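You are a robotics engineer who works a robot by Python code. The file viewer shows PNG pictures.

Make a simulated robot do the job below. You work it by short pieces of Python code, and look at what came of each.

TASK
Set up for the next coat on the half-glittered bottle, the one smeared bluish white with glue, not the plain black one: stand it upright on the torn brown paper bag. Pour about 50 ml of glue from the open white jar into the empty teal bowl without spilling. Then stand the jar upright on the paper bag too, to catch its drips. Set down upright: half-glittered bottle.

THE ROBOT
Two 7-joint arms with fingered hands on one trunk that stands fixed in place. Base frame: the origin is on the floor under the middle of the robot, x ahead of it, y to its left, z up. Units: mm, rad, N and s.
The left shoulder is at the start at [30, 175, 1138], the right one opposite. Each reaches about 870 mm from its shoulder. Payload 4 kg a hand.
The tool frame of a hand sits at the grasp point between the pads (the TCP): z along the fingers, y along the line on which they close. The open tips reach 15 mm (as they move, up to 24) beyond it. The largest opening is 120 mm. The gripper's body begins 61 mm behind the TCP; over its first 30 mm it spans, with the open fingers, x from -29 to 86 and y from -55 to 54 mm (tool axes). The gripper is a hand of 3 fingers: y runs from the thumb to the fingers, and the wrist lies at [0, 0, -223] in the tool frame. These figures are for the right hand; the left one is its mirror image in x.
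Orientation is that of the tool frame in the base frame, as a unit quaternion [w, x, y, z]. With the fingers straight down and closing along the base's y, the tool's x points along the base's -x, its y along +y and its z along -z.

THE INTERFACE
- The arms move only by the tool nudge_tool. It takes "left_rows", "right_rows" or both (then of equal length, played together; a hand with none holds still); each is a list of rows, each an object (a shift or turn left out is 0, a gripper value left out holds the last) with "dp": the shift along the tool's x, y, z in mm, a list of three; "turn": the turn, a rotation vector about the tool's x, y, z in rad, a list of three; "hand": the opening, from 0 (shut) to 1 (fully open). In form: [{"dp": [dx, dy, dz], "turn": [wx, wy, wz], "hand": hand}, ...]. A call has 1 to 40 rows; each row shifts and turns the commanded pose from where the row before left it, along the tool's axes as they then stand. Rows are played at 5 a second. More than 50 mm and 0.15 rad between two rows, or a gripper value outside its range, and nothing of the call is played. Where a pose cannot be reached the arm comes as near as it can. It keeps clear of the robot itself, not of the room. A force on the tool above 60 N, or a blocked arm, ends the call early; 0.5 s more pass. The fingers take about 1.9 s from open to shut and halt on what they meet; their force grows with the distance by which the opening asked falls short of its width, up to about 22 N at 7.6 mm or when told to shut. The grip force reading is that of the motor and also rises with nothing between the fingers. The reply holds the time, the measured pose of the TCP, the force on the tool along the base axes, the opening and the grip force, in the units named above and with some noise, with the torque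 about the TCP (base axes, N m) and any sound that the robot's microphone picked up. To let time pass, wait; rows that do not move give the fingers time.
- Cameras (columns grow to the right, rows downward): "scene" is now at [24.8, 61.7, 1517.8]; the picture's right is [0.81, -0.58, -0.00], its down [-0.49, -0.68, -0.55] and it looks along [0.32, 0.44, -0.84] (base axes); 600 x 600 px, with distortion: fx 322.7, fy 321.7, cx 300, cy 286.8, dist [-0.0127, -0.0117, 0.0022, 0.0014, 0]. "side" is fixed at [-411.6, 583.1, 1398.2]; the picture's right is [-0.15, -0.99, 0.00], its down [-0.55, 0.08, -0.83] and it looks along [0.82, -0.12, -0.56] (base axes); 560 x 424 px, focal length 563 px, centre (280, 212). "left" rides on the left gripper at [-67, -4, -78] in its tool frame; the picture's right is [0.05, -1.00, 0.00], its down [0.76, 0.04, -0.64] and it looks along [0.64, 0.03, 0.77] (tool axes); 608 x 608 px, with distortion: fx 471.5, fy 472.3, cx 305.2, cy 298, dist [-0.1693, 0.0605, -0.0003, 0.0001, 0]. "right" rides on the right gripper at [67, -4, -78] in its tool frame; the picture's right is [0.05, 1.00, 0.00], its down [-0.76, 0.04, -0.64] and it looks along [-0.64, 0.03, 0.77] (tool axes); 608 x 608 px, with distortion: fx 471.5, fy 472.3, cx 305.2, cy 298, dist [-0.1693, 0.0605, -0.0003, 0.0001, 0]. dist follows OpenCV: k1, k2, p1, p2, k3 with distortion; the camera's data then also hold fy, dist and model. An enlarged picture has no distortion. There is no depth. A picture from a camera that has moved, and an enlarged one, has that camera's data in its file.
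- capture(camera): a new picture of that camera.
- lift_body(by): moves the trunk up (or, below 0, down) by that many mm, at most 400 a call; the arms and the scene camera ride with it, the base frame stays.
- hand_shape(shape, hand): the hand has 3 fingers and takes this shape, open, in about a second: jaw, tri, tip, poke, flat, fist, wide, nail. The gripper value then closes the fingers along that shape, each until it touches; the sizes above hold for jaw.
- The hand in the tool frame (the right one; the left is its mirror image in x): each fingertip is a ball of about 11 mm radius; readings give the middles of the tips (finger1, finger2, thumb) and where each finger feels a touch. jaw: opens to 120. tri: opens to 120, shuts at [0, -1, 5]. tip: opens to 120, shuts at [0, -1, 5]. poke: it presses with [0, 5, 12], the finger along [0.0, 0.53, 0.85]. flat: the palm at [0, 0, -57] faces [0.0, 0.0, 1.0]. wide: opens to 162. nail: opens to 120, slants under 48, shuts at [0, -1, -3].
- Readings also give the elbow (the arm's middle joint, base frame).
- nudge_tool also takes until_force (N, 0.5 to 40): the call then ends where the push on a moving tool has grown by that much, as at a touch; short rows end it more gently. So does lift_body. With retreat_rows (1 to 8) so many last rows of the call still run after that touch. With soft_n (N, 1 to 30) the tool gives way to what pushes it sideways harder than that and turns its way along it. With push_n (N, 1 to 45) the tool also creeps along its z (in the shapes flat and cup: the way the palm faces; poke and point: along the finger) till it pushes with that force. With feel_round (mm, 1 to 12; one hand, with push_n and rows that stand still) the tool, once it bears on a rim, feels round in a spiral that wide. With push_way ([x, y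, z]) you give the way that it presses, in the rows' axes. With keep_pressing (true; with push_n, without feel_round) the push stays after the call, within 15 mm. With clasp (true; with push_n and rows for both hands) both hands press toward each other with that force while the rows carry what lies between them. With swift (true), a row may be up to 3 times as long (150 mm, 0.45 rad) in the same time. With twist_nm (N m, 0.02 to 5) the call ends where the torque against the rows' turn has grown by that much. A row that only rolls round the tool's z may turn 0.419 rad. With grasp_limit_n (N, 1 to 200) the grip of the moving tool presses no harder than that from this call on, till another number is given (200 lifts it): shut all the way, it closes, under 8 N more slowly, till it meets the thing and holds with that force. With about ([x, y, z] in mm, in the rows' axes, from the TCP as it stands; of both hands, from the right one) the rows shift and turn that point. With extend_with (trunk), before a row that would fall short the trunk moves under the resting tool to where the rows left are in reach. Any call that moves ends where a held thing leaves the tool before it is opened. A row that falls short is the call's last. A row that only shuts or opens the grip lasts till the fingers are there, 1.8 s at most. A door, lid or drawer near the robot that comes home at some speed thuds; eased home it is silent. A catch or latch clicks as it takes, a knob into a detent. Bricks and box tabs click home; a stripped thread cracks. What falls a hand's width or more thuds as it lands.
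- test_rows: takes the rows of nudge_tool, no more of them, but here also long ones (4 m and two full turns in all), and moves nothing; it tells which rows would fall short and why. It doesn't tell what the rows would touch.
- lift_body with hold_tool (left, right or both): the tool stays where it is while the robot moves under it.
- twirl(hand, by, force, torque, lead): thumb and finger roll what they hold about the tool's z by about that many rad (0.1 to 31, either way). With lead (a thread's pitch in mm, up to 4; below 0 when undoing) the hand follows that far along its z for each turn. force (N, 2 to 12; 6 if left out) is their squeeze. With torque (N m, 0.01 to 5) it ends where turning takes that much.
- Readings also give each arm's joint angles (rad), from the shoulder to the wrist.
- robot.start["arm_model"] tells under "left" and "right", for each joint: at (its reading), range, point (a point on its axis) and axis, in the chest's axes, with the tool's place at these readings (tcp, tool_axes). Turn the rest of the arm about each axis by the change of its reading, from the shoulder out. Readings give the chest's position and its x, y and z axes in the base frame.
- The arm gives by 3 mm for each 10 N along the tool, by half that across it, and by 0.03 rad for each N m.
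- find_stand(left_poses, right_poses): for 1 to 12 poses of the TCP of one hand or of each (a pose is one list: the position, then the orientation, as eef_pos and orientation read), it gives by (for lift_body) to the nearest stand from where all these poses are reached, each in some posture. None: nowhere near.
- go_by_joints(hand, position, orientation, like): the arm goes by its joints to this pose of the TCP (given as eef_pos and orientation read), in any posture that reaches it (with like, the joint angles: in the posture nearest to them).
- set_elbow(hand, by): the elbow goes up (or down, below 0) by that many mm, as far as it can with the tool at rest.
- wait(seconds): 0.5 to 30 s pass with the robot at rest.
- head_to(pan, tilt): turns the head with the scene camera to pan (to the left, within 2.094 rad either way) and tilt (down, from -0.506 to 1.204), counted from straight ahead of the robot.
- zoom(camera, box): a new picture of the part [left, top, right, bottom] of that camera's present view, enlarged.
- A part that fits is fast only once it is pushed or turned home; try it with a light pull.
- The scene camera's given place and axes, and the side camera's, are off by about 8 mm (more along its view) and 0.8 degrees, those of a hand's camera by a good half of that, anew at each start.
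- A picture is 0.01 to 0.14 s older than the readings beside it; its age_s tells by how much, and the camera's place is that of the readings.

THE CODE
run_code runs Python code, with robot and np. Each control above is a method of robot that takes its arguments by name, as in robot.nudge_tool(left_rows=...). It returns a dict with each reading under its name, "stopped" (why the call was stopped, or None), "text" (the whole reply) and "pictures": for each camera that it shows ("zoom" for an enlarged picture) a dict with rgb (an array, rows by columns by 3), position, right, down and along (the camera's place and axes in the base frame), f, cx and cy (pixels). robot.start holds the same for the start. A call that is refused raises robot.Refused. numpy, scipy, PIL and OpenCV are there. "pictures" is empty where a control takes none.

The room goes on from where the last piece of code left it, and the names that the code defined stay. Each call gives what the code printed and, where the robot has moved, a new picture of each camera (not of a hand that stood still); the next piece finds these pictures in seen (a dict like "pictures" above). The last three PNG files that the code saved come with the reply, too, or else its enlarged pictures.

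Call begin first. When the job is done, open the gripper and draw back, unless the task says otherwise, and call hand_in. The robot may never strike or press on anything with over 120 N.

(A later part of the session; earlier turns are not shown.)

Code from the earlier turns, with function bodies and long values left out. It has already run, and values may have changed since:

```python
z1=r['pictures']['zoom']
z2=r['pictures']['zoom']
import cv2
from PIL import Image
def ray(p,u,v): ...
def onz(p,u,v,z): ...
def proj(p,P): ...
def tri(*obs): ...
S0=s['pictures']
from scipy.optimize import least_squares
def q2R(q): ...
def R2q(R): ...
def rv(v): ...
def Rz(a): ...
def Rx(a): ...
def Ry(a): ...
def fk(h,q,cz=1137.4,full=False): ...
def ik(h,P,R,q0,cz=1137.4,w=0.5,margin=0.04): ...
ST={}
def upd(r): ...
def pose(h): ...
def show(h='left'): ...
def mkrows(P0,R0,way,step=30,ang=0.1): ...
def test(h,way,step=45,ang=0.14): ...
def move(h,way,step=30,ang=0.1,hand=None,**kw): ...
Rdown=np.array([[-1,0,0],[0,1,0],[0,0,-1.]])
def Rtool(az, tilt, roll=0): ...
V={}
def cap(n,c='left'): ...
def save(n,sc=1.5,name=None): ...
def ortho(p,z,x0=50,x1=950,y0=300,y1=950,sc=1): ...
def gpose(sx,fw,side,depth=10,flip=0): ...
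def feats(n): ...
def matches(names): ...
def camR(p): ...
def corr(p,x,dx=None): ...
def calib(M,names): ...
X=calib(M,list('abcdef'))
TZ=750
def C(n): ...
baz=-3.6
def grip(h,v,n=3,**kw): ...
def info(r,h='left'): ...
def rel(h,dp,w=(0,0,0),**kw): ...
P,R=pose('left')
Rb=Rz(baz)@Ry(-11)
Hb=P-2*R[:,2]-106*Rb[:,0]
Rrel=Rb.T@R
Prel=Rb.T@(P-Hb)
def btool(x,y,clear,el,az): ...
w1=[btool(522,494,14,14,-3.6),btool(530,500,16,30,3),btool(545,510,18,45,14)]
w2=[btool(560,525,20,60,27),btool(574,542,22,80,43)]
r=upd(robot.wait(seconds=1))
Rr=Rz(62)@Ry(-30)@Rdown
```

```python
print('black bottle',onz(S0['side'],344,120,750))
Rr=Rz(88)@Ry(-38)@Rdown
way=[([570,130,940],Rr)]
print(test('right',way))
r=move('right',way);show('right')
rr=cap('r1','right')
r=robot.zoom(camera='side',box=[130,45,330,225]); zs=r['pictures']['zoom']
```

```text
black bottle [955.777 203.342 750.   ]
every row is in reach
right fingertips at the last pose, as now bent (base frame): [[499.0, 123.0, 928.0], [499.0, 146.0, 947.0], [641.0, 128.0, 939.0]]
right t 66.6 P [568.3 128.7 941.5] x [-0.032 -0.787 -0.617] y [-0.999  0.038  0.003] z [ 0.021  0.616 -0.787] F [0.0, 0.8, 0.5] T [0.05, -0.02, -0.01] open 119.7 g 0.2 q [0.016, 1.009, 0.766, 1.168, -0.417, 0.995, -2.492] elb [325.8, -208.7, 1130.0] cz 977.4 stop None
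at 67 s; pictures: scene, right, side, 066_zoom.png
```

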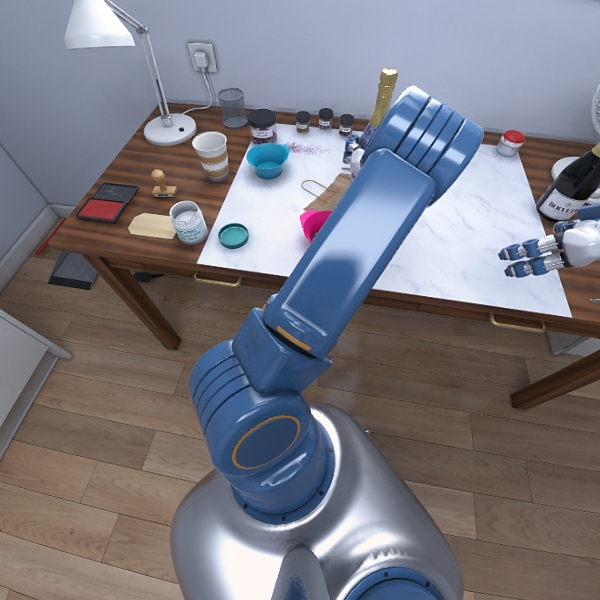

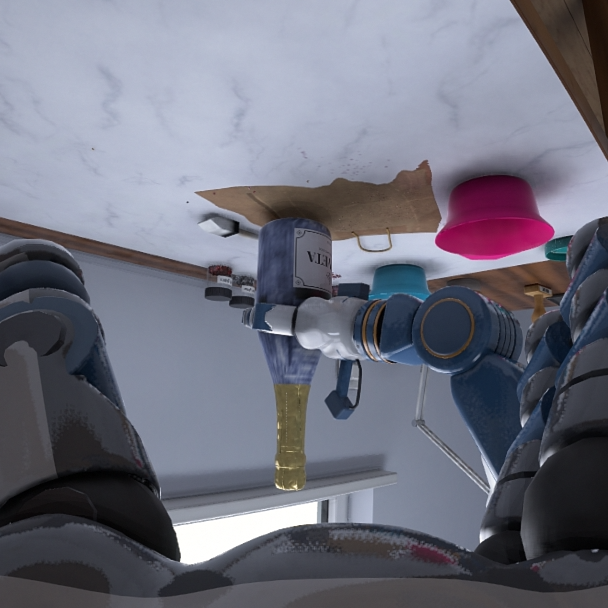

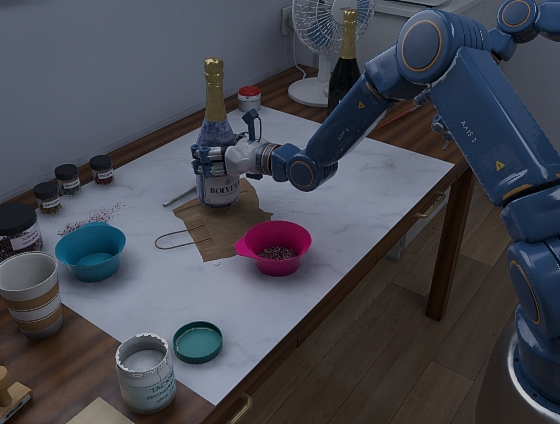

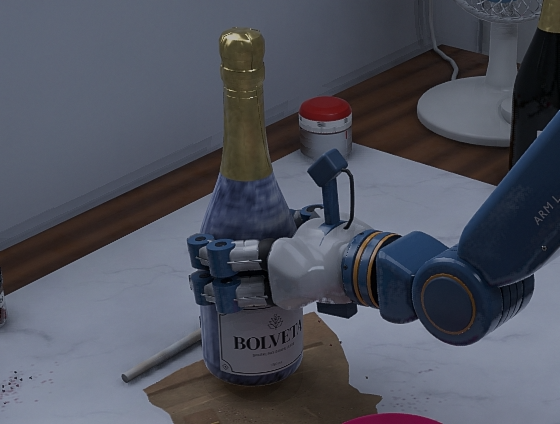

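```python
K={}
K['bagfar']=tri((C('a'),170,294),(C('b'),236,86),(C('c'),480,223))[0]
K['bagnear']=tri((C('b'),172,272),(C('c'),395,436),(C('e'),189,423))[0]
K['drop']=tri((C('b'),187,292),(C('c'),409,464))[0]
K['h1']=tri((C('a'),206,387),(C('b'),251,167),(C('c'),495,331))[0]
K['h2']=tri((C('a'),203,442),(C('b'),236,214),(C('c'),474,384))[0]
K['brush']=tri((C('a'),162,273),(C('b'),233,67),(C('c'),476,198))[0]
K['mat']=onz(C('d'),215,442,750)
K['logo']=np.array([593.6,504.8,832.0])
K['top']=np.array([822,475,793.])
K['tag']=onz(C('d'),221,238,750)
print(K)
obs=[(z1,145,235,K['bagfar']),(z1,220,357,K['bagnear']),(z1,248,361,K['drop']),(z1,220,268,K['h1']),(z1,239,300,K['h2']),(z1,125,225,K['brush']),(z1,306,134,K['logo']),(z2,408,388,K['mat']),(z2,187,373,K['tag'])]
def fitcam(obs,sp=8,sr=0.014):
    f=lambda x:np.r_[np.concatenate([(proj(corr(p,x),P)[0]-[u,v])/p['f']*900/0.7 for p,u,v,P in obs]),x[:3]/sp,x[3:]/sr]
    o=least_squares(f,np.zeros(6),x_scale=[1,1,1,.002,.002,.002]);print('fit',o.x[:3],np.degrees(o.x[3:]),(o.fun[:-6]*0.7).round(1));return o.x
XS=fitcam(obs)
zsC=corr(zs,XS)
print('bottom',tri((zsC,253,355),(rr,294,224)))
print('top',tri((zsC,241,36),(rr,290,488)))
print('foil edge',tri((zsC,246,168),(rr,291,383)))
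for u,v in [(194,192),(428,160),(441,231),(330,181),(300,186),(250,185)]: print(u,v,onz(rr,u,v,751))
for u,v in [(144,391),(315,312),(345,330),(350,395)]: print(u,v,onz(zsC,u,v,751))
```

```text
{'bagfar': array([579.86 , 650.277, 751.644]), 'bagnear': array([405.747, 591.583, 748.398]), 'drop': array([398.381, 570.31 , 747.769]), 'h1': array([515.115, 586.863, 755.765]), 'h2': array([473.657, 573.387, 753.611]), 'brush': array([596.296, 666.279, 751.137]), 'mat': array([ 93.676, 586.612, 750.   ]), 'logo': array([593.6, 504.8, 832. ]), 'top': array([822., 475., 793.]), 'tag': array([127.758, 742.022, 750.   ])}
fit [ 5.272  2.63  18.569] [ 0.317  0.088 -0.533] [-0.7 -0.2 -0.7  0.1 -0.3  0.3 -0.1 -0.3 -0.3 -1.5  0.5  0.8  1.1  0.7 -0.3 -0.1  0.8  0.3]
bottom (array([589.178, 553.479, 766.941]), [4.0, 4.0])
top (array([ 580.419,  548.921, 1059.411]), [2.0, 2.0])
foil edge (array([583.989, 551.261, 949.078]), [0.4, 0.4])
194 192 [695.267 495.415 751.   ]
428 160 [463.044 409.485 751.   ]
441 231 [399.405 591.47  751.   ]
330 181 [549.683 461.172 751.   ]
300 186 [579.942 475.002 751.   ]
250 185 [631.836 475.564 751.   ]
144 391 [575.609 650.209 751.   ]
315 312 [691.474 491.564 751.   ]
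345 330 [654.788 467.013 751.   ]
350 395 [546.179 474.795 751.   ]
at 67 s; pictures: none, as the robot has not moved
```

```python
r=rel('left',[9,-6,-4],w=(-0.9,1.7,0),step=3,ang=0.01);show()
r=upd(robot.wait(seconds=1));info(r)
r=rel('left',[0,0,-26],step=1.5,until_force=7);show()
r=upd(robot.wait(seconds=1));info(r)
r=robot.zoom(camera='right',box=[190,150,390,350]); zr=r['pictures']['zoom']
```

```text
left t 67.7 P [599.7 548.3 879.3] x [-0.125 -0.095 -0.988] y [-0.732  0.681  0.027] z [ 0.67   0.726 -0.154] F [0.5, 0.9, -13.6] T [0.05, -0.02, -0.01] open 74.9 g 21.7 q [-0.077, 0.909, -0.815, 1.716, 0.464, -0.819, 1.59] elb [308.4, 243.4, 1152.1] cz 977.4 stop None
{'mean force': [-0.37, -0.19, -13.3], 'wrist_torque': [0.09, -0.07, 0.04], 'touch': [[-12.8, 39.8, 3.0], [15.9, 42.6, 2.6], [2.1, -41.1, 2.1]], 'fingertips': [[-14.8, 46.1, 4.5], [14.9, 49.4, 4.0], [-0.9, -50.9, 3.2]], 'opening': 74.8, 'gripper_force': 21.8} []
STOPPED stopped in row 13 (left hand): the force on the tool changed by as much as was asked; the commanded pose now lies on the row's line, as far along as the tool got
left t 71.8 P [598.8 549.1 865.3] x [-0.124 -0.097 -0.988] y [-0.734  0.679  0.025] z [ 0.668  0.727 -0.155] F [-0.7, -0.7, -8.2] T [-0.09, -0.11, 0.01] open 74.9 g 21.9 q [-0.052, 0.934, -0.798, 1.707, 0.459, -0.838, 1.606] elb [314.6, 246.5, 1139.2] cz 977.4 stop stopped in row 13 (left hand): the force on the tool changed by as much as was asked; the commanded pose now lies on the row's line, as far along as the tool got
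{'mean force': [-0.91, 0.42, -8.64], 'wrist_torque': [-0.09, -0.17, -0.02], 'touch': [[-13.0, 39.0, 3.0], [14.7, 42.8, 2.6], [1.1, -41.1, 1.1]], 'fingertips': [[-15.3, 46.8, 4.8], [15.2, 50.7, 3.1], [-0.9, -50.9, 3.2]], 'opening': 74.9, 'gripper_force': 22.3} []
at 73 s; pictures: scene, left, side, 072_zoom.png
```

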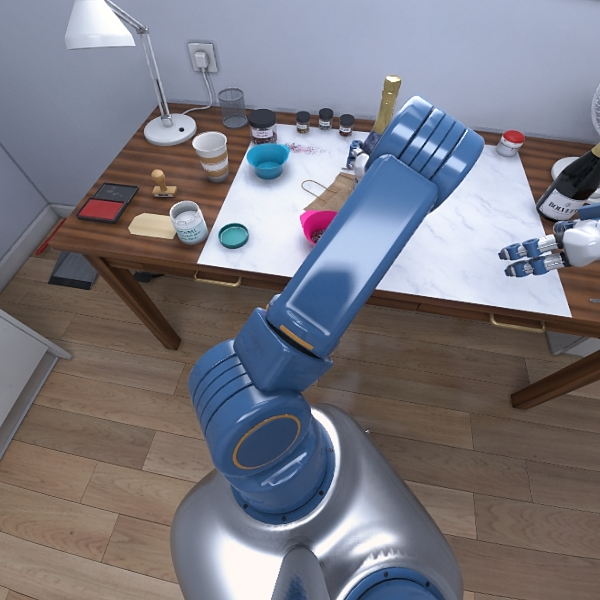

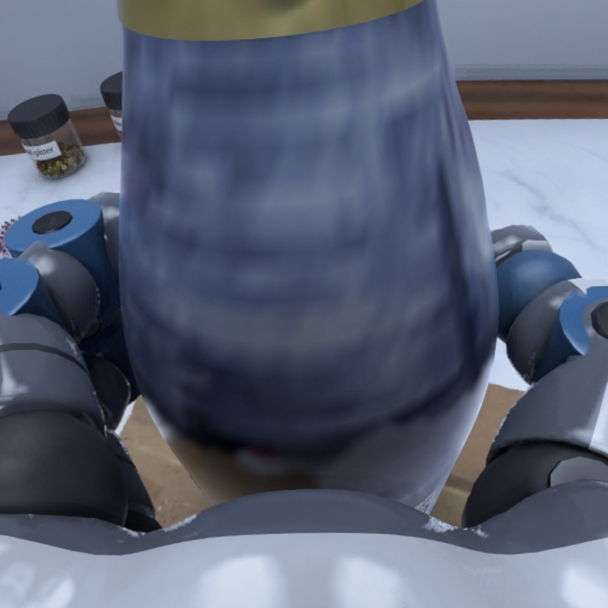

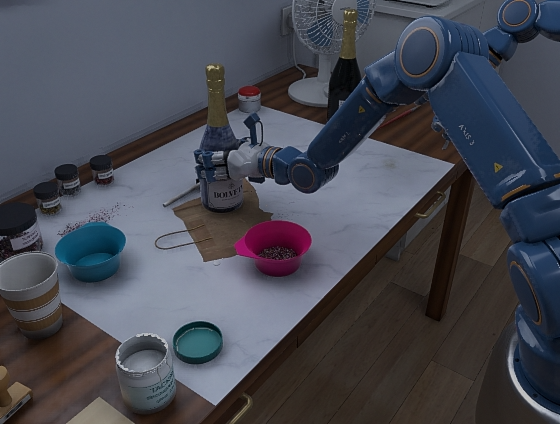

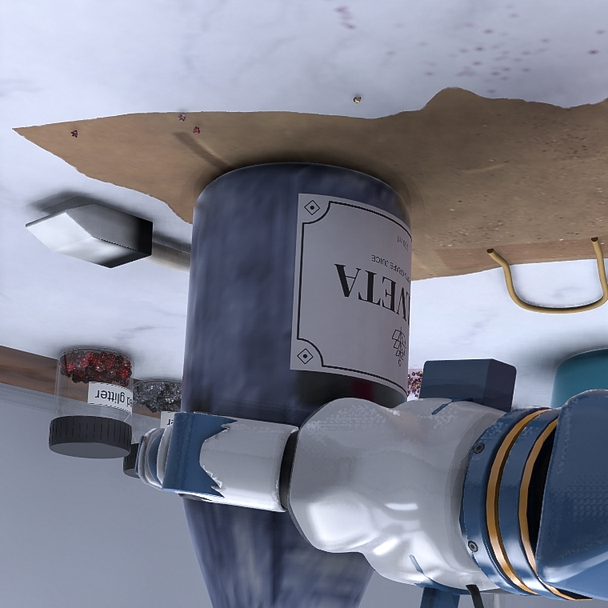

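```python
r=rel('left',[0,0,-4],step=0.5,until_force=7);show()
r=upd(robot.wait(seconds=1));info(r)
if r['left_mean force'][2]>-5:
    r=upd(robot.nudge_tool(left_rows=[{'hand':v} for v in (0.58,0.62,0.66,0.7,0.75,0.85,1.0)]+[{}]*3));info(r);show()
```

```text
STOPPED stopped in row 7 (left hand): the force on the tool changed by as much as was asked; the commanded pose now lies on the row's line, as far along as the tool got
left t 74.9 P [599.  548.6 865.4] x [-0.122 -0.094 -0.988] y [-0.733  0.679  0.026] z [ 0.669  0.728 -0.152] F [-0.3, 1.6, -6.7] T [0.01, -0.11, 0.05] open 74.8 g 21.9 q [-0.054, 0.937, -0.798, 1.705, 0.468, -0.843, 1.599] elb [315.1, 246.3, 1141.3] cz 977.3 stop stopped in row 7 (left hand): the force on the tool changed by as much as was asked; the commanded pose now lies on the row's line, as far along as the tool got
{'mean force': [0.14, 0.83, -8.18], 'wrist_torque': [0.01, -0.06, -0.02], 'touch': [[-11.5, 39.8, 4.3], [14.2, 43.4, 2.5], [0.6, -41.0, 2.1]], 'fingertips': [[-14.7, 46.5, 4.4], [16.3, 50.9, 4.1], [0.4, -49.6, 2.7]], 'opening': 74.8, 'gripper_force': 21.5} []
at 76 s; pictures: scene, side
```

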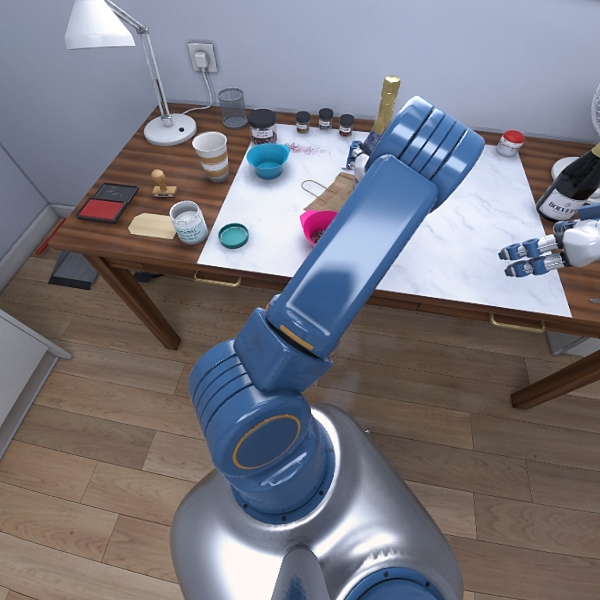

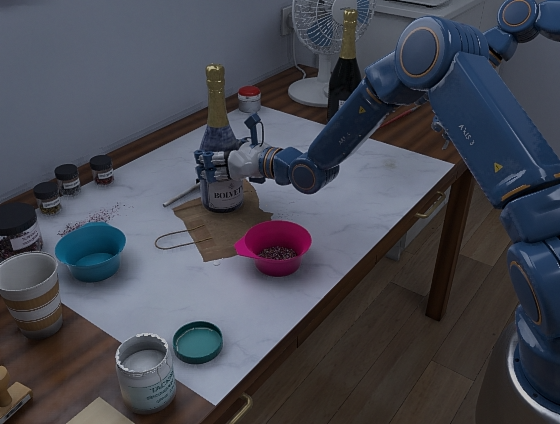

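```python
r=rel('left',[0,0,-1.5],step=0.5)
r=upd(robot.wait(seconds=1));info(r)
if r['left_mean force'][2]>-5:
    r=upd(robot.nudge_tool(left_rows=[{'hand':v} for v in (0.58,0.62,0.66,0.7,0.75,0.85,1.0)]+[{}]*3));info(r);show()
```

```text
{'mean force': [-0.99, 0.97, -4.12], 'wrist_torque': [-0.02, -0.11, 0.02], 'touch': [[-13.1, 39.3, 4.1], [15.5, 43.6, 2.6], [0.8, -40.7, 2.1]], 'fingertips': [[-14.7, 46.5, 4.4], [14.2, 50.5, 3.6], [0.4, -49.6, 2.7]], 'opening': 74.5, 'gripper_force': 22.0} []
{'mean force': [-0.19, 0.2, -1.0], 'wrist_torque': [-0.01, 0.0, 0.0], 'touch': None, 'fingertips': [[-15.9, 70.2, 5.1], [15.6, 68.3, 7.2], [0.3, -72.5, 2.8]], 'opening': 119.3, 'gripper_force': 0.0} []
left t 82.3 P [599.1 549.7 864.6] x [-0.128 -0.087 -0.988] y [-0.735  0.677  0.036] z [ 0.666  0.731 -0.151] F [1.0, 0.0, 0.1] T [-0.01, 0.0, 0.0] open 119.3 g 0.0 q [-0.051, 0.942, -0.798, 1.702, 0.468, -0.841, 1.593] elb [313.7, 244.1, 1138.8] cz 978.4 stop None
at 82 s; pictures: scene, left, side
```

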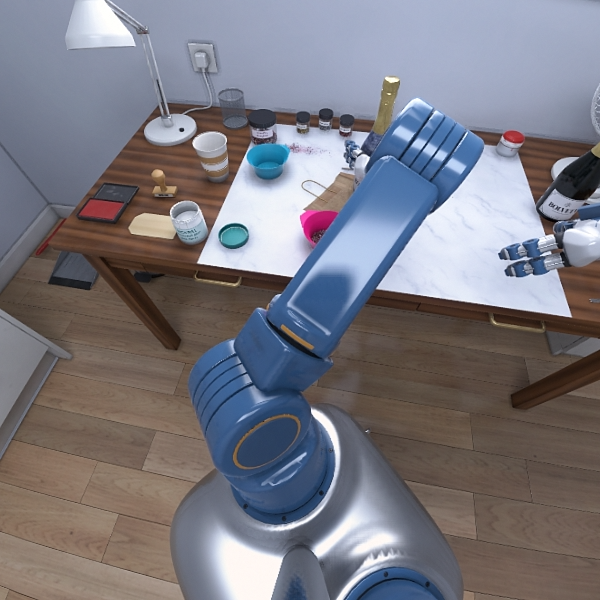

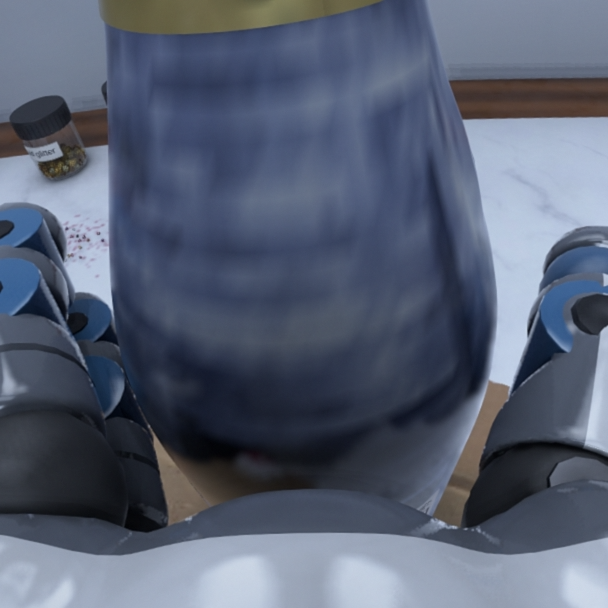

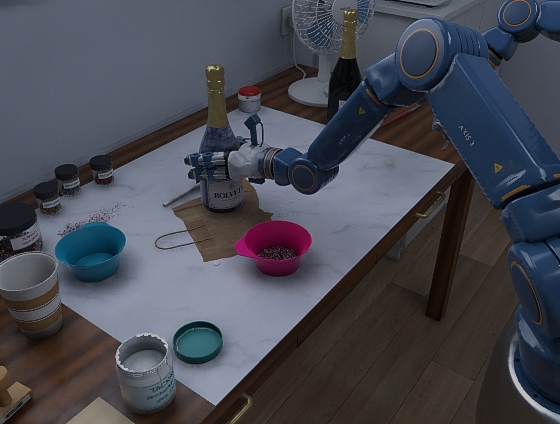

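```python
P,R=pose('left')
way=[(P-R[:,2]*45+[0,0,5],R),(P-R[:,2]*95+[0,0,25],R)]
print(test('left',way))
r=move('left',way,step=12);show()
P,R=pose('left')
way=[([470,480,990],Rtool(47,60))]
print(test('left',way))
r=move('left',way,step=20);show();cap('i')
```

```text
every row is in reach
left fingertips at the last pose, as now bent (base frame): [[489.0, 533.0, 919.0], [488.0, 530.0, 889.0], [590.0, 433.0, 900.0]]
left t 84.6 P [535.4 479.4 902.3] x [-0.128 -0.087 -0.988] y [-0.735  0.677  0.036] z [ 0.666  0.731 -0.151] F [0.3, -0.4, -0.2] T [0.02, -0.02, -0.03] open 119.2 g 0.1 q [-0.276, 0.752, -0.838, 2.08, 0.508, -1.005, 1.546] elb [274.5, 215.0, 1205.3] cz 978.4 stop None
every row is in reach
left fingertips at the last pose, as now bent (base frame): [[427.0, 538.0, 1001.0], [420.0, 526.0, 974.0], [524.0, 434.0, 989.0]]
left t 86.2 P [470.5 482.1 989.1] x [-0.341 -0.365 -0.866] y [-0.728  0.686 -0.003] z [ 0.595  0.629 -0.5  ] F [0.4, -0.1, 0.9] T [0.04, 0.0, 0.0] open 119.2 g 0.0 q [-0.831, 0.229, -1.312, 2.145, 0.935, -0.436, 0.784] elb [113.1, 247.7, 1294.1] cz 978.5 stop None
at 86 s; pictures: scene, left, side
```

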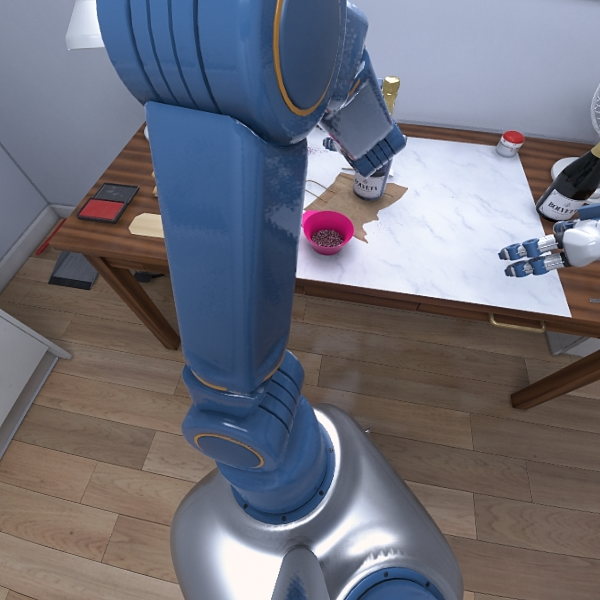

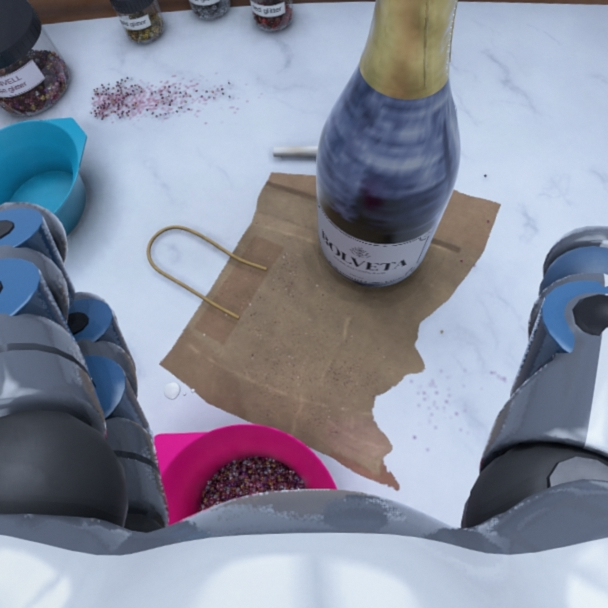

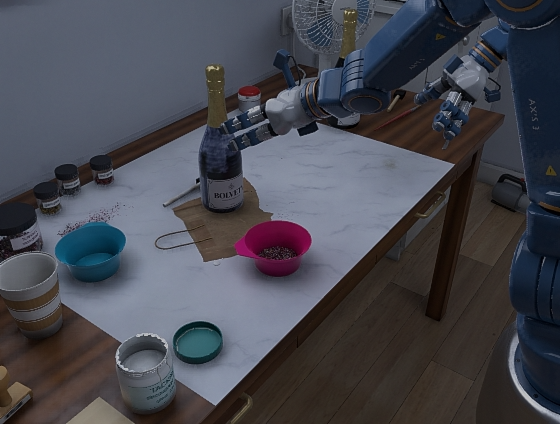

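```python
r=move('left',[([400,520,1010],Rtool(50,55))],step=20)
r=upd(robot.lift_body(by=90));show()
r=upd(robot.hand_shape(shape='jaw',hand='left'));info(r)
way=[([400,740,960],Rtool(58,50))]
print(test('left',way))
r=move('left',way,step=25);show();r=upd(robot.wait(seconds=0.5));cap('j')
r=robot.zoom(camera='left',box=[150,100,450,400]); V['jz']=r['pictures']['zoom']
```

```text
left t 89.3 P [ 399.5  517.6 1100.9] x [-0.366 -0.441 -0.82 ] y [-0.767  0.641 -0.002] z [ 0.526  0.628 -0.573] F [-1.6, 0.3, -0.7] T [0.02, 0.01, -0.02] open 119.4 g 0.1 q [-1.344, 0.305, -2.035, 2.175, 1.159, -0.171, 0.536] elb [80.2, 213.6, 1397.2] cz 1066.7 stop None
{'mean force': None, 'wrist_torque': [0.0, 0.02, 0.0], 'touch': None, 'fingertips': [[-15.9, 70.2, 5.1], [14.7, 67.4, 6.2], [0.3, -72.5, 2.8]], 'opening': 119.4, 'gripper_force': 0.1} []
every row is in reach
left fingertips at the last pose, as now bent (base frame): [[349.0, 788.0, 967.0], [342.0, 772.0, 943.0], [464.0, 703.0, 957.0]]
left t 92.9 P [400.2 739.  958.6] x [-0.35  -0.543 -0.764] y [-0.844  0.536  0.005] z [ 0.407  0.647 -0.646] F [0.4, 0.9, 0.6] T [0.0, 0.01, -0.05] open 119.4 g 0.2 q [-1.525, -0.691, -2.096, 1.562, 1.189, -0.606, -0.209] elb [51.1, 474.3, 1222.3] cz 1066.9 stop None
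at 93 s; pictures: scene, right, left, side, 094_zoom.png
```

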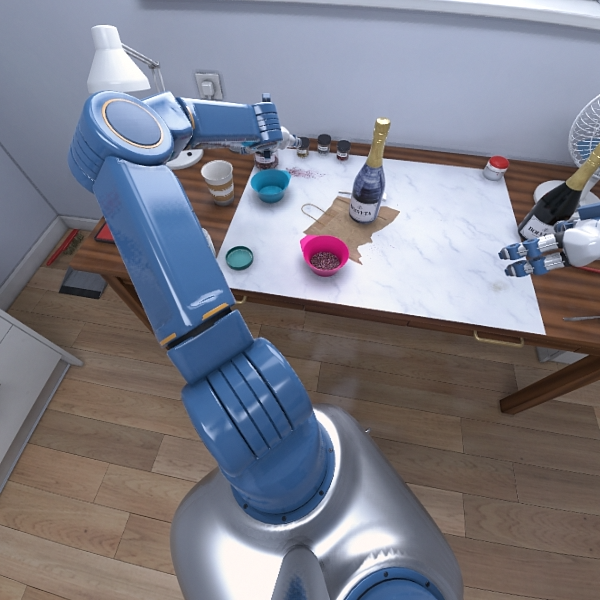

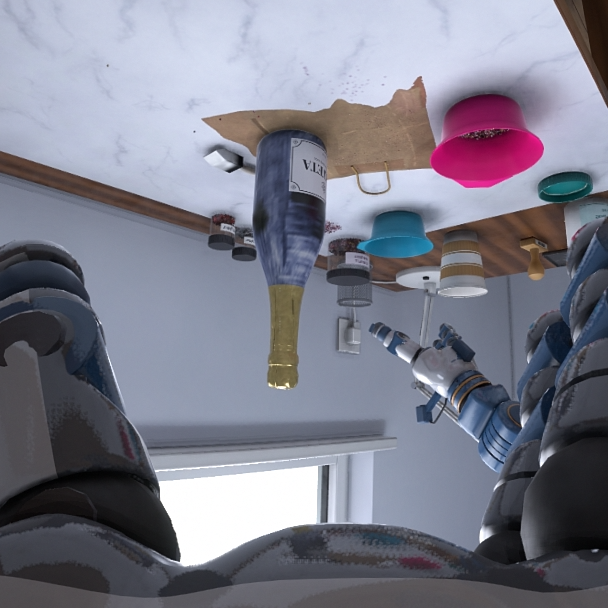

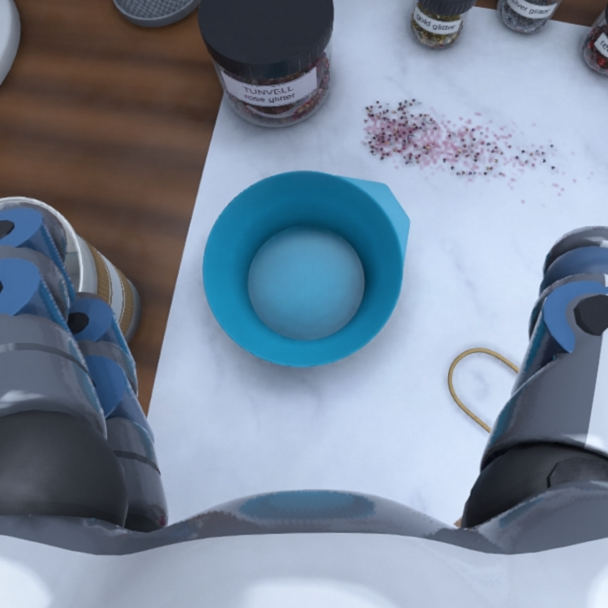

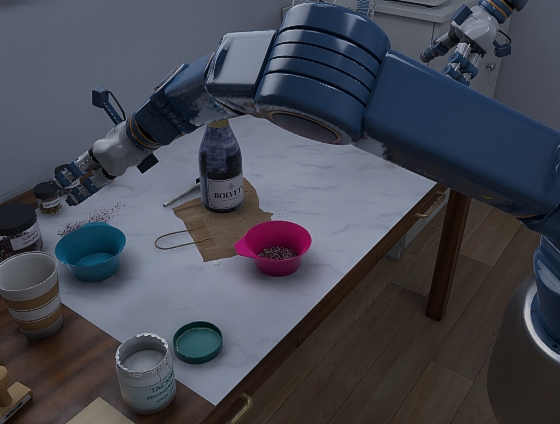

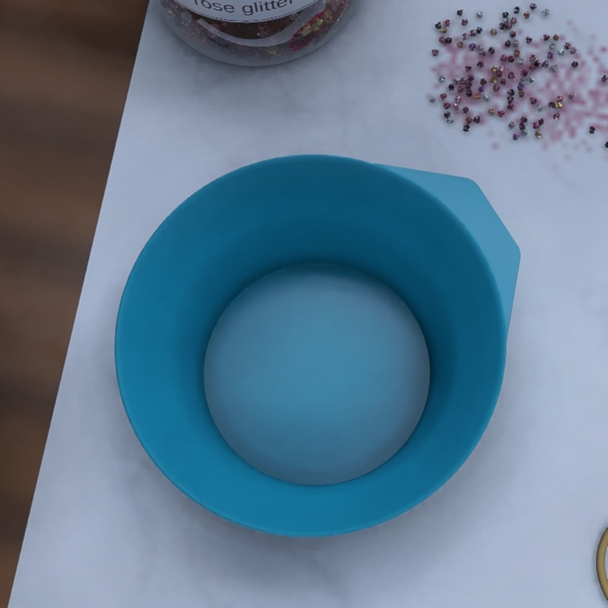

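```python
r=grip('left',0.3,1);r=grip('left',1.0,2);info(r)
P,R=np.array([250,660,1020.]),Rtool(75,45)
r=move('left',[(P,R)],step=25);show()
q,er=ik('left',P,R,np.array([1.16,0.2,0.1,2.1,0.2,-0.4,1.15]),ST['chest position'][2]);print(q,er)
```

```text
{'mean force': [-0.15, -0.2, -0.01], 'wrist_torque': [-0.02, 0.0, 0.0], 'touch': None, 'fingertips': [[-15.0, 71.3, 5.1], [14.6, 70.6, 4.7], [-0.2, -71.4, 3.0]], 'opening': 119.9, 'gripper_force': 0.0} []
left t 99.5 P [ 253.2  658.3 1018.9] x [-0.179 -0.685 -0.706] y [-0.968  0.252  0.001] z [ 0.177  0.684 -0.708] F [-0.6, 0.2, 1.3] T [0.01, 0.0, 0.03] open 119.9 g 0.0 q [-0.97, -0.056, -1.92, 2.053, 1.48, -0.403, 0.141] elb [38.5, 326.8, 1366.7] cz 1068.9 stop None
[ 1.128  0.019  0.136  2.053  1.488 -0.339  0.155] 0.015307892648548658
at 99 s; pictures: scene, left, side
```

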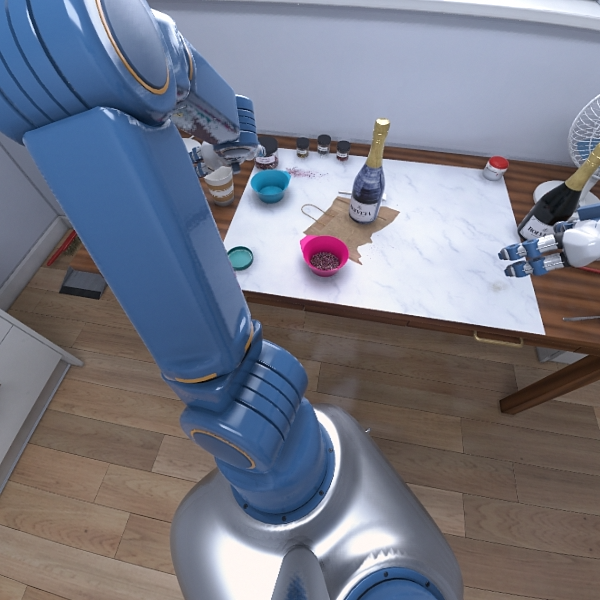

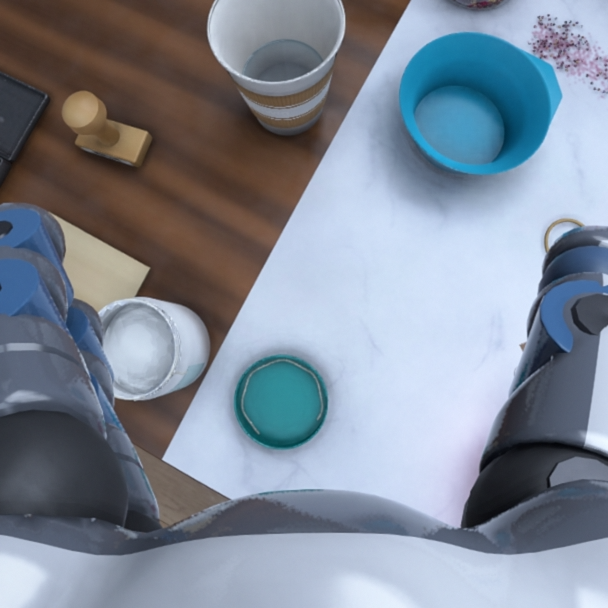

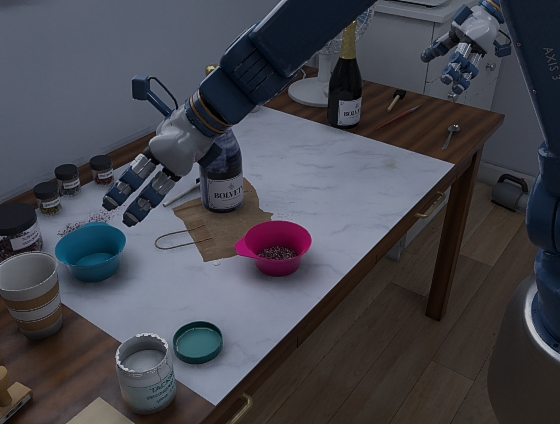

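```python
cap('k')
def zoomat(P,half,n,c='left'):
    p=robot.capture(camera=c)['pictures'][c];u,v=proj(corr(p,X[:6]) if c=='left' else (corr(p,XS) if c=='side' else p),P)[0]
    H,W=p['rgb'].shape[:2];u=np.clip(u,half,W-half);v=np.clip(v,half,H-half)
    V[n]=robot.zoom(camera=c,box=[int(u-half),int(v-half),int(u+half),int(v+half)])['pictures']['zoom'];return V[n]
r=move('left',[([135,680,940],Rtool(85,42))],step=25);show();robot.wait(seconds=0.5)
zoomat([135,680,820],115,'j1')
r=move('left',[([120,590,900],Rtool(80,72))],step=25);show();robot.wait(seconds=0.5)
zoomat([135,680,800],125,'j2')
```

```text
left t 101.1 P [135.8 680.6 941.7] x [-0.067 -0.74  -0.669] y [-0.996  0.094 -0.003] z [ 0.065  0.666 -0.743] F [0.4, -0.5, 0.5] T [0.01, 0.01, -0.01] open 119.8 g 0.1 q [-0.827, -0.246, -2.002, 2.14, 1.044, -0.44, 0.48] elb [-12.7, 370.5, 1337.4] cz 1067.7 stop None
left t 103.0 P [123.1 611.  908.3] x [-0.062 -0.413 -0.909] y [-0.988  0.154 -0.003] z [ 0.142  0.898 -0.417] F [-0.5, 0.3, -0.2] T [0.02, 0.0, -0.02] open 119.8 g 0.2 q [-0.806, -0.639, -1.998, 2.562, 0.173, -1.3, 0.906] elb [-92.1, 430.7, 1251.6] cz 1067.7 stop None
at 103 s; pictures: scene, left, side, 104_zoom.png, 108_zoom.png
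```

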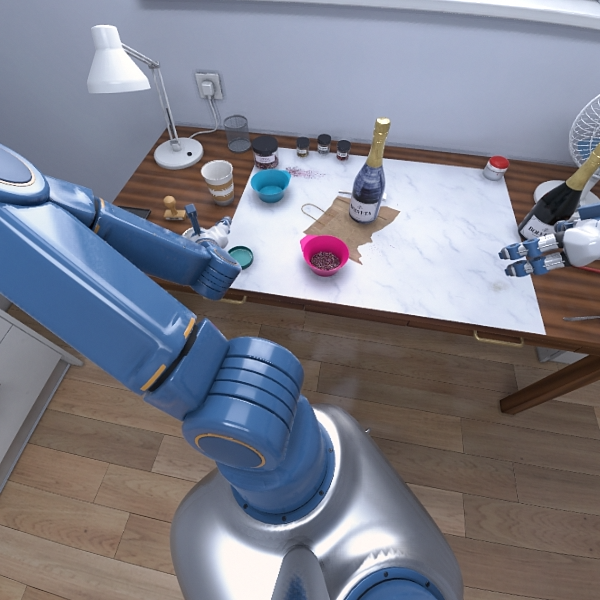

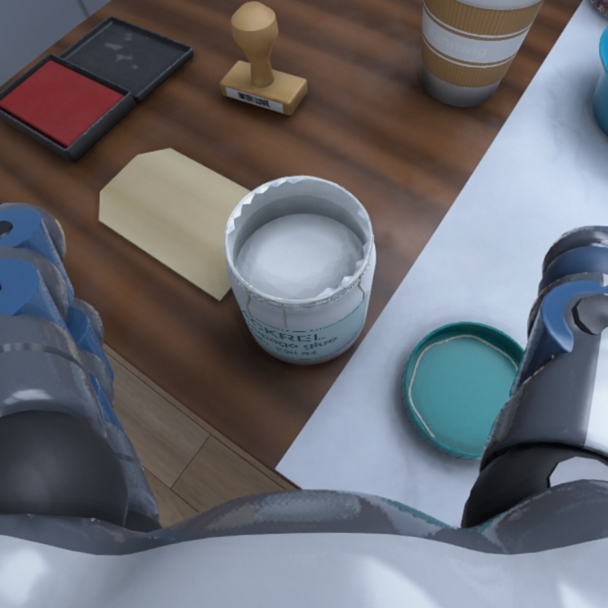

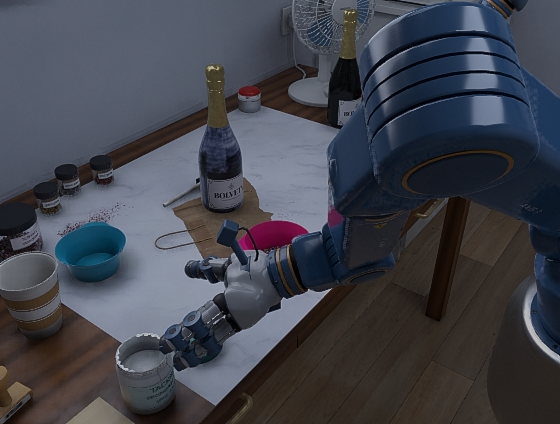

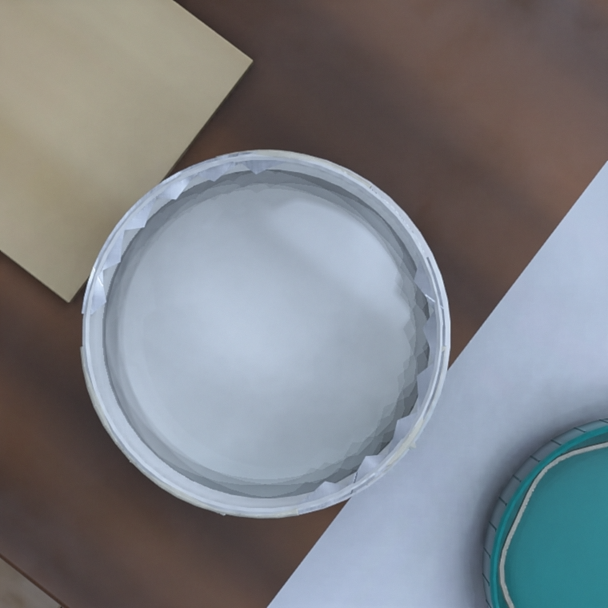

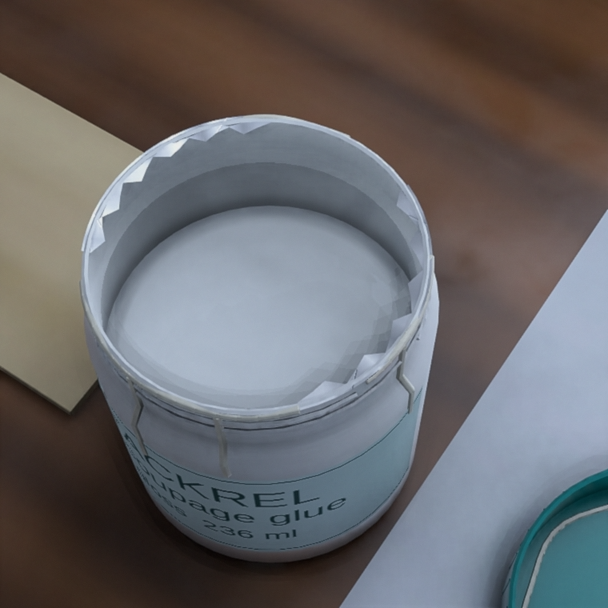

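```python
def CL(n): return corr(V[n],X[:6])
def circ(c,r,z,n=360):
    t=np.linspace(0,2*np.pi,n,endpoint=False);return np.stack([c[0]+r*np.cos(t),c[1]+r*np.sin(t),np.full(n,z)],1)
def fitcirc(obs,x0,fix={}):
    free=[i for i in range(4) if i not in fix]
    def full(y):
        x=np.array(x0,float);x[free]=y
        for k,v in fix.items(): x[k]=v
        return x
    def f(y):
        x=full(y);return np.array([np.linalg.norm(onz(p,u,v,x[3])[:2]-x[:2])-x[2] for p,pts in obs for u,v in pts])
    o=least_squares(f,np.array(x0,float)[free]);x=full(o.x);print(x,'rms',np.sqrt(np.mean(o.fun**2)).round(2));return x
def over(p,curves,name,sc=1.5):
    im=cv2.resize(p['rgb'],None,fx=sc,fy=sc,interpolation=cv2.INTER_CUBIC).copy()
    for i,cu in enumerate(curves):
        for u,v in proj(p,cu): cv2.circle(im,(int(round((u+.5)*sc-.5)),int(round((v+.5)*sc-.5))),1,[(255,0,0),(0,255,0),(255,255,0),(255,0,255),(0,255,255)][i%5],-1)
    Image.fromarray(im).save(name+'.png')
j1,j2,dz,sz=CL('j1'),CL('j2'),CL('dz'),corr(V['sz'],XS)
rim=fitcirc([(j1,[(83,330),(265,151),(449,335),(268,516),(137,205),(397,205),(397,463),(136,463)]),(j2,[(82,262),(260,115),(432,255),(255,417),(130,166),(385,165)]),(dz,[(72,290),(270,89),(472,280),(270,488)]),(sz,[(135,160),(275,58),(358,120),(215,226)])],[135,680,33,830])
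lv=fitcirc([(j2,[(265,205),(150,247),(380,245),(110,320)]),(sz,[(275,126),(200,146),(335,140)]),(dz,[(128,310),(310,128),(190,177),(165,435)])],[135,680,30,800],{0:rim[0],1:rim[1]})
base=fitcirc([(j2,[(280,562),(180,530),(380,520)]),(sz,[(265,400),(200,380),(350,372)]),(dz,[(529,340),(490,450)])],[135,680,33,754],{0:rim[0],1:rim[1]})
over(j2,[circ(rim,rim[2],rim[3],90),circ(lv,lv[2],lv[3],90),circ(base,base[2],base[3],90)],'o1')
over(sz,[circ(rim,rim[2],rim[3],90),circ(lv,lv[2],lv[3],90),circ(base,base[2],base[3],90)],'o2')
jz=CL('jz');z2c=corr(z2,XS)
brim=fitcirc([(jz,[(115,345),(315,155),(506,340),(305,536),(172,212),(172,482),(448,482)]),(CL('k'),[(399,95),(470,32),(480,175),(420,150)]),(C('c'),[(132,250),(210,319),(205,166),(275,285)]),(z2c,[(104,98),(238,75),(165,125)])],[420,780,55,800])
bfl=fitcirc([(jz,[(204,372),(318,262),(430,372),(318,485),(238,293),(397,451)]),(CL('k'),[(414,120),(458,85),(504,128)]),(C('c'),[(177,262),(228,215),(273,255)])],[420,780,35,753])
over(jz,[circ(brim,brim[2],brim[3],90),circ(bfl,bfl[2],bfl[3],90)],'o3')
```

```text
[126.517 675.568  33.093 829.204] rms 0.85
[126.517 675.568  34.841 796.835] rms 0.7
[126.517 675.568  34.167 747.928] rms 0.97
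[414.417 781.765  58.805 798.314] rms 0.74
[414.893 782.66   40.267 746.83 ] rms 0.51
at 103 s; pictures: o1.png, o2.png, o3.png
```

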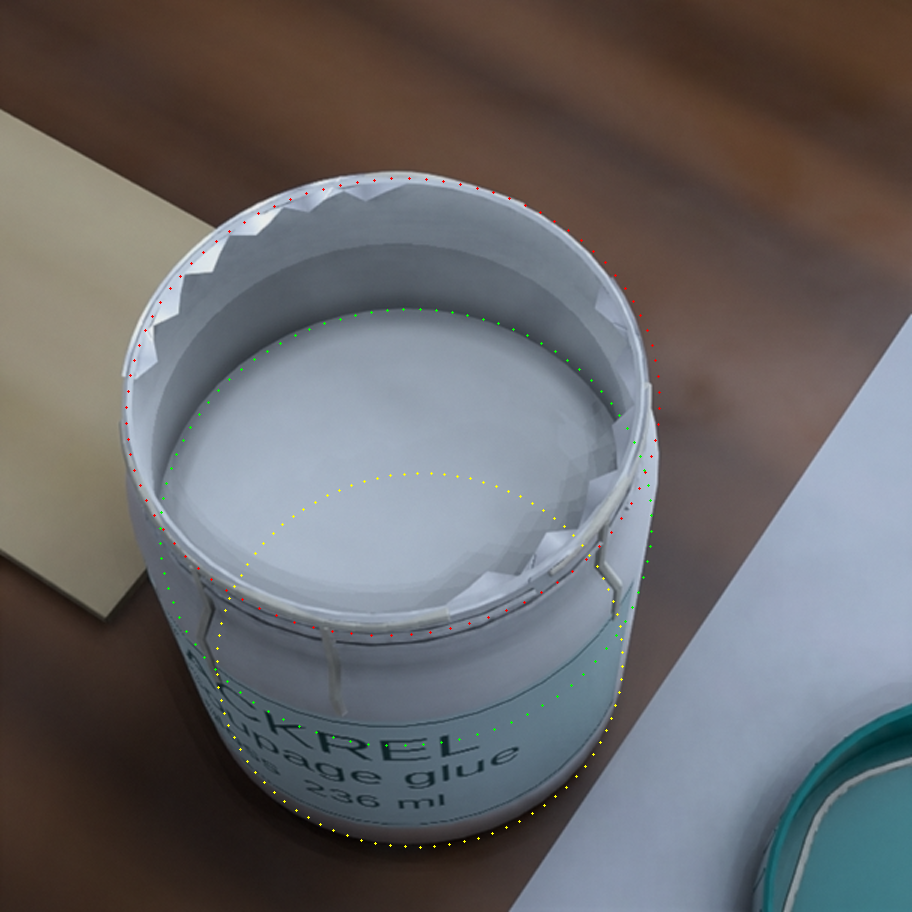

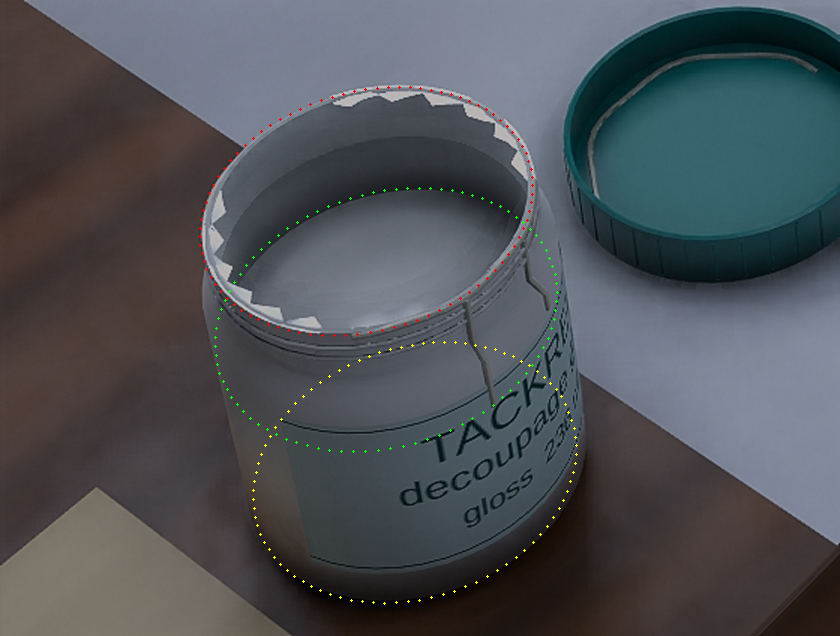

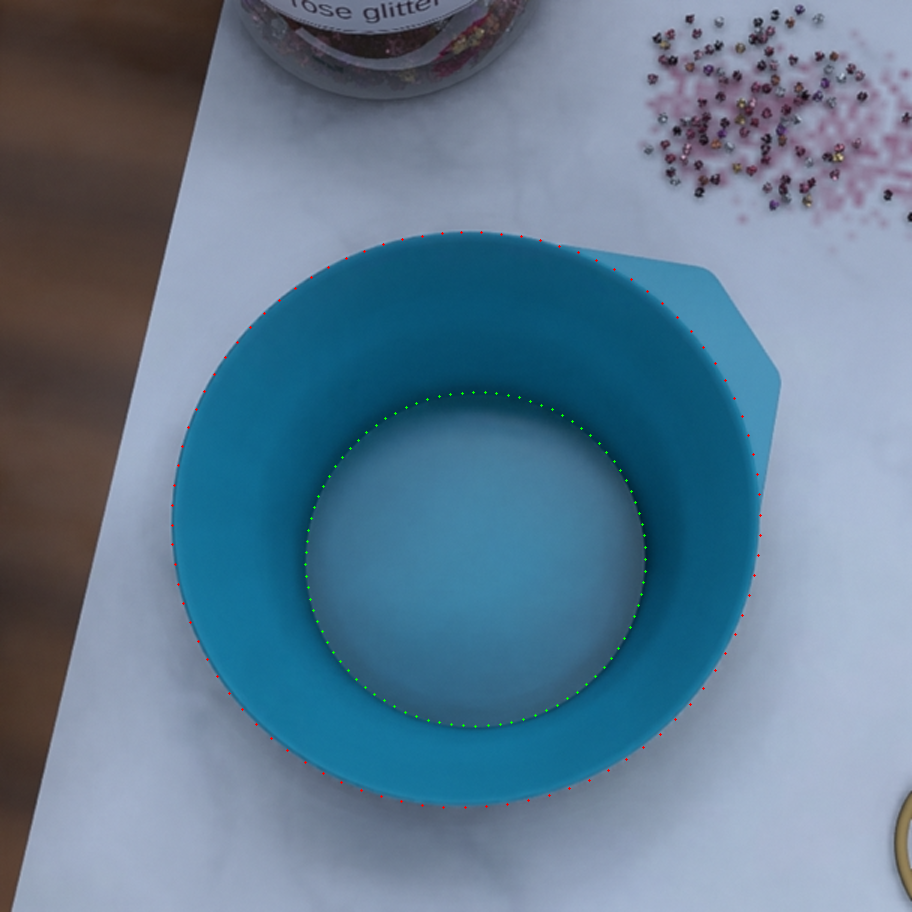

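```python
cup=fitcirc([(CL('k'),[(208,30),(345,25),(280,85),(225,68),(330,62)]),(z2c,[(109,128),(62,98),(35,172),(0,125)]),(C('d'),[(321,0),(388,49),(456,8)])],[300,850,42,860])
pink=fitcirc([(C('b'),[(196,380),(285,290),(374,378),(285,470)]),(C('f'),[(287,400),(360,328),(439,395),(365,462)]),(CL('i'),[(245,425),(320,465)])],[380,462,58,800])
print('tab',tri((C('b'),168,357),(C('f'),264,412)),tri((C('b'),185,320),(CL('i'),155,435)))
print('glitter jar',onz(CL('j'),272,75,750),onz(CL('j'),265,5,830))
r=move('left',[([170,640,1000],Rtool(80,50)),([250,620,1080],Rtool(70,45))],step=25);show()
r=move('left',[([250,620,1080],Rtool(70,45))],step=25);show()
P,R=np.array([250,620,1080.]),Rtool(70,45)
q,er=ik('left',P,R,np.array([1.5,0.3,0.6,2.1,1.5,-0.4,0.2]),ST['chest position'][2]);print(q,er)
Image.fromarray(ortho(CL('i'),751,300,750,350,750,2)).save('o1.png')
```

```text
[280.502 845.382  44.025 858.302] rms 0.69
[384.082 461.366  58.206 800.385] rms 0.59
tab (array([349.073, 549.756, 749.746]), [1.5, 1.5]) (array([379.215, 539.701, 796.274]), [0.1, 0.1])
glitter jar [484.501 930.064 750.   ] [484.898 922.008 830.   ]
left t 105.9 P [ 249.8  619.7 1080.4] x [-0.245 -0.664 -0.707] y [-0.939  0.344  0.002] z [ 0.242  0.664 -0.707] F [-0.3, -0.6, 0.1] T [-0.02, 0.0, -0.01] open 119.8 g 0.0 q [0.021, -0.269, -0.749, 2.107, 1.7, -0.574, -0.215] elb [-34.2, 309.3, 1368.8] cz 1067.9 stop None
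left t 106.5 P [ 249.3  619.9 1078.7] x [-0.237 -0.666 -0.707] y [-0.94   0.342 -0.006] z [ 0.246  0.663 -0.707] F [0.0, 0.9, -1.0] T [0.01, -0.01, 0.01] open 119.8 g 0.1 q [0.021, -0.265, -0.757, 2.107, 1.703, -0.562, -0.213] elb [-34.2, 309.3, 1368.8] cz 1067.9 stop None
[ 1.28  -0.189  0.306  2.105  2.032 -0.292 -0.414] 0.008858039864444334
at 106 s; pictures: scene, left, side, o1.png
```

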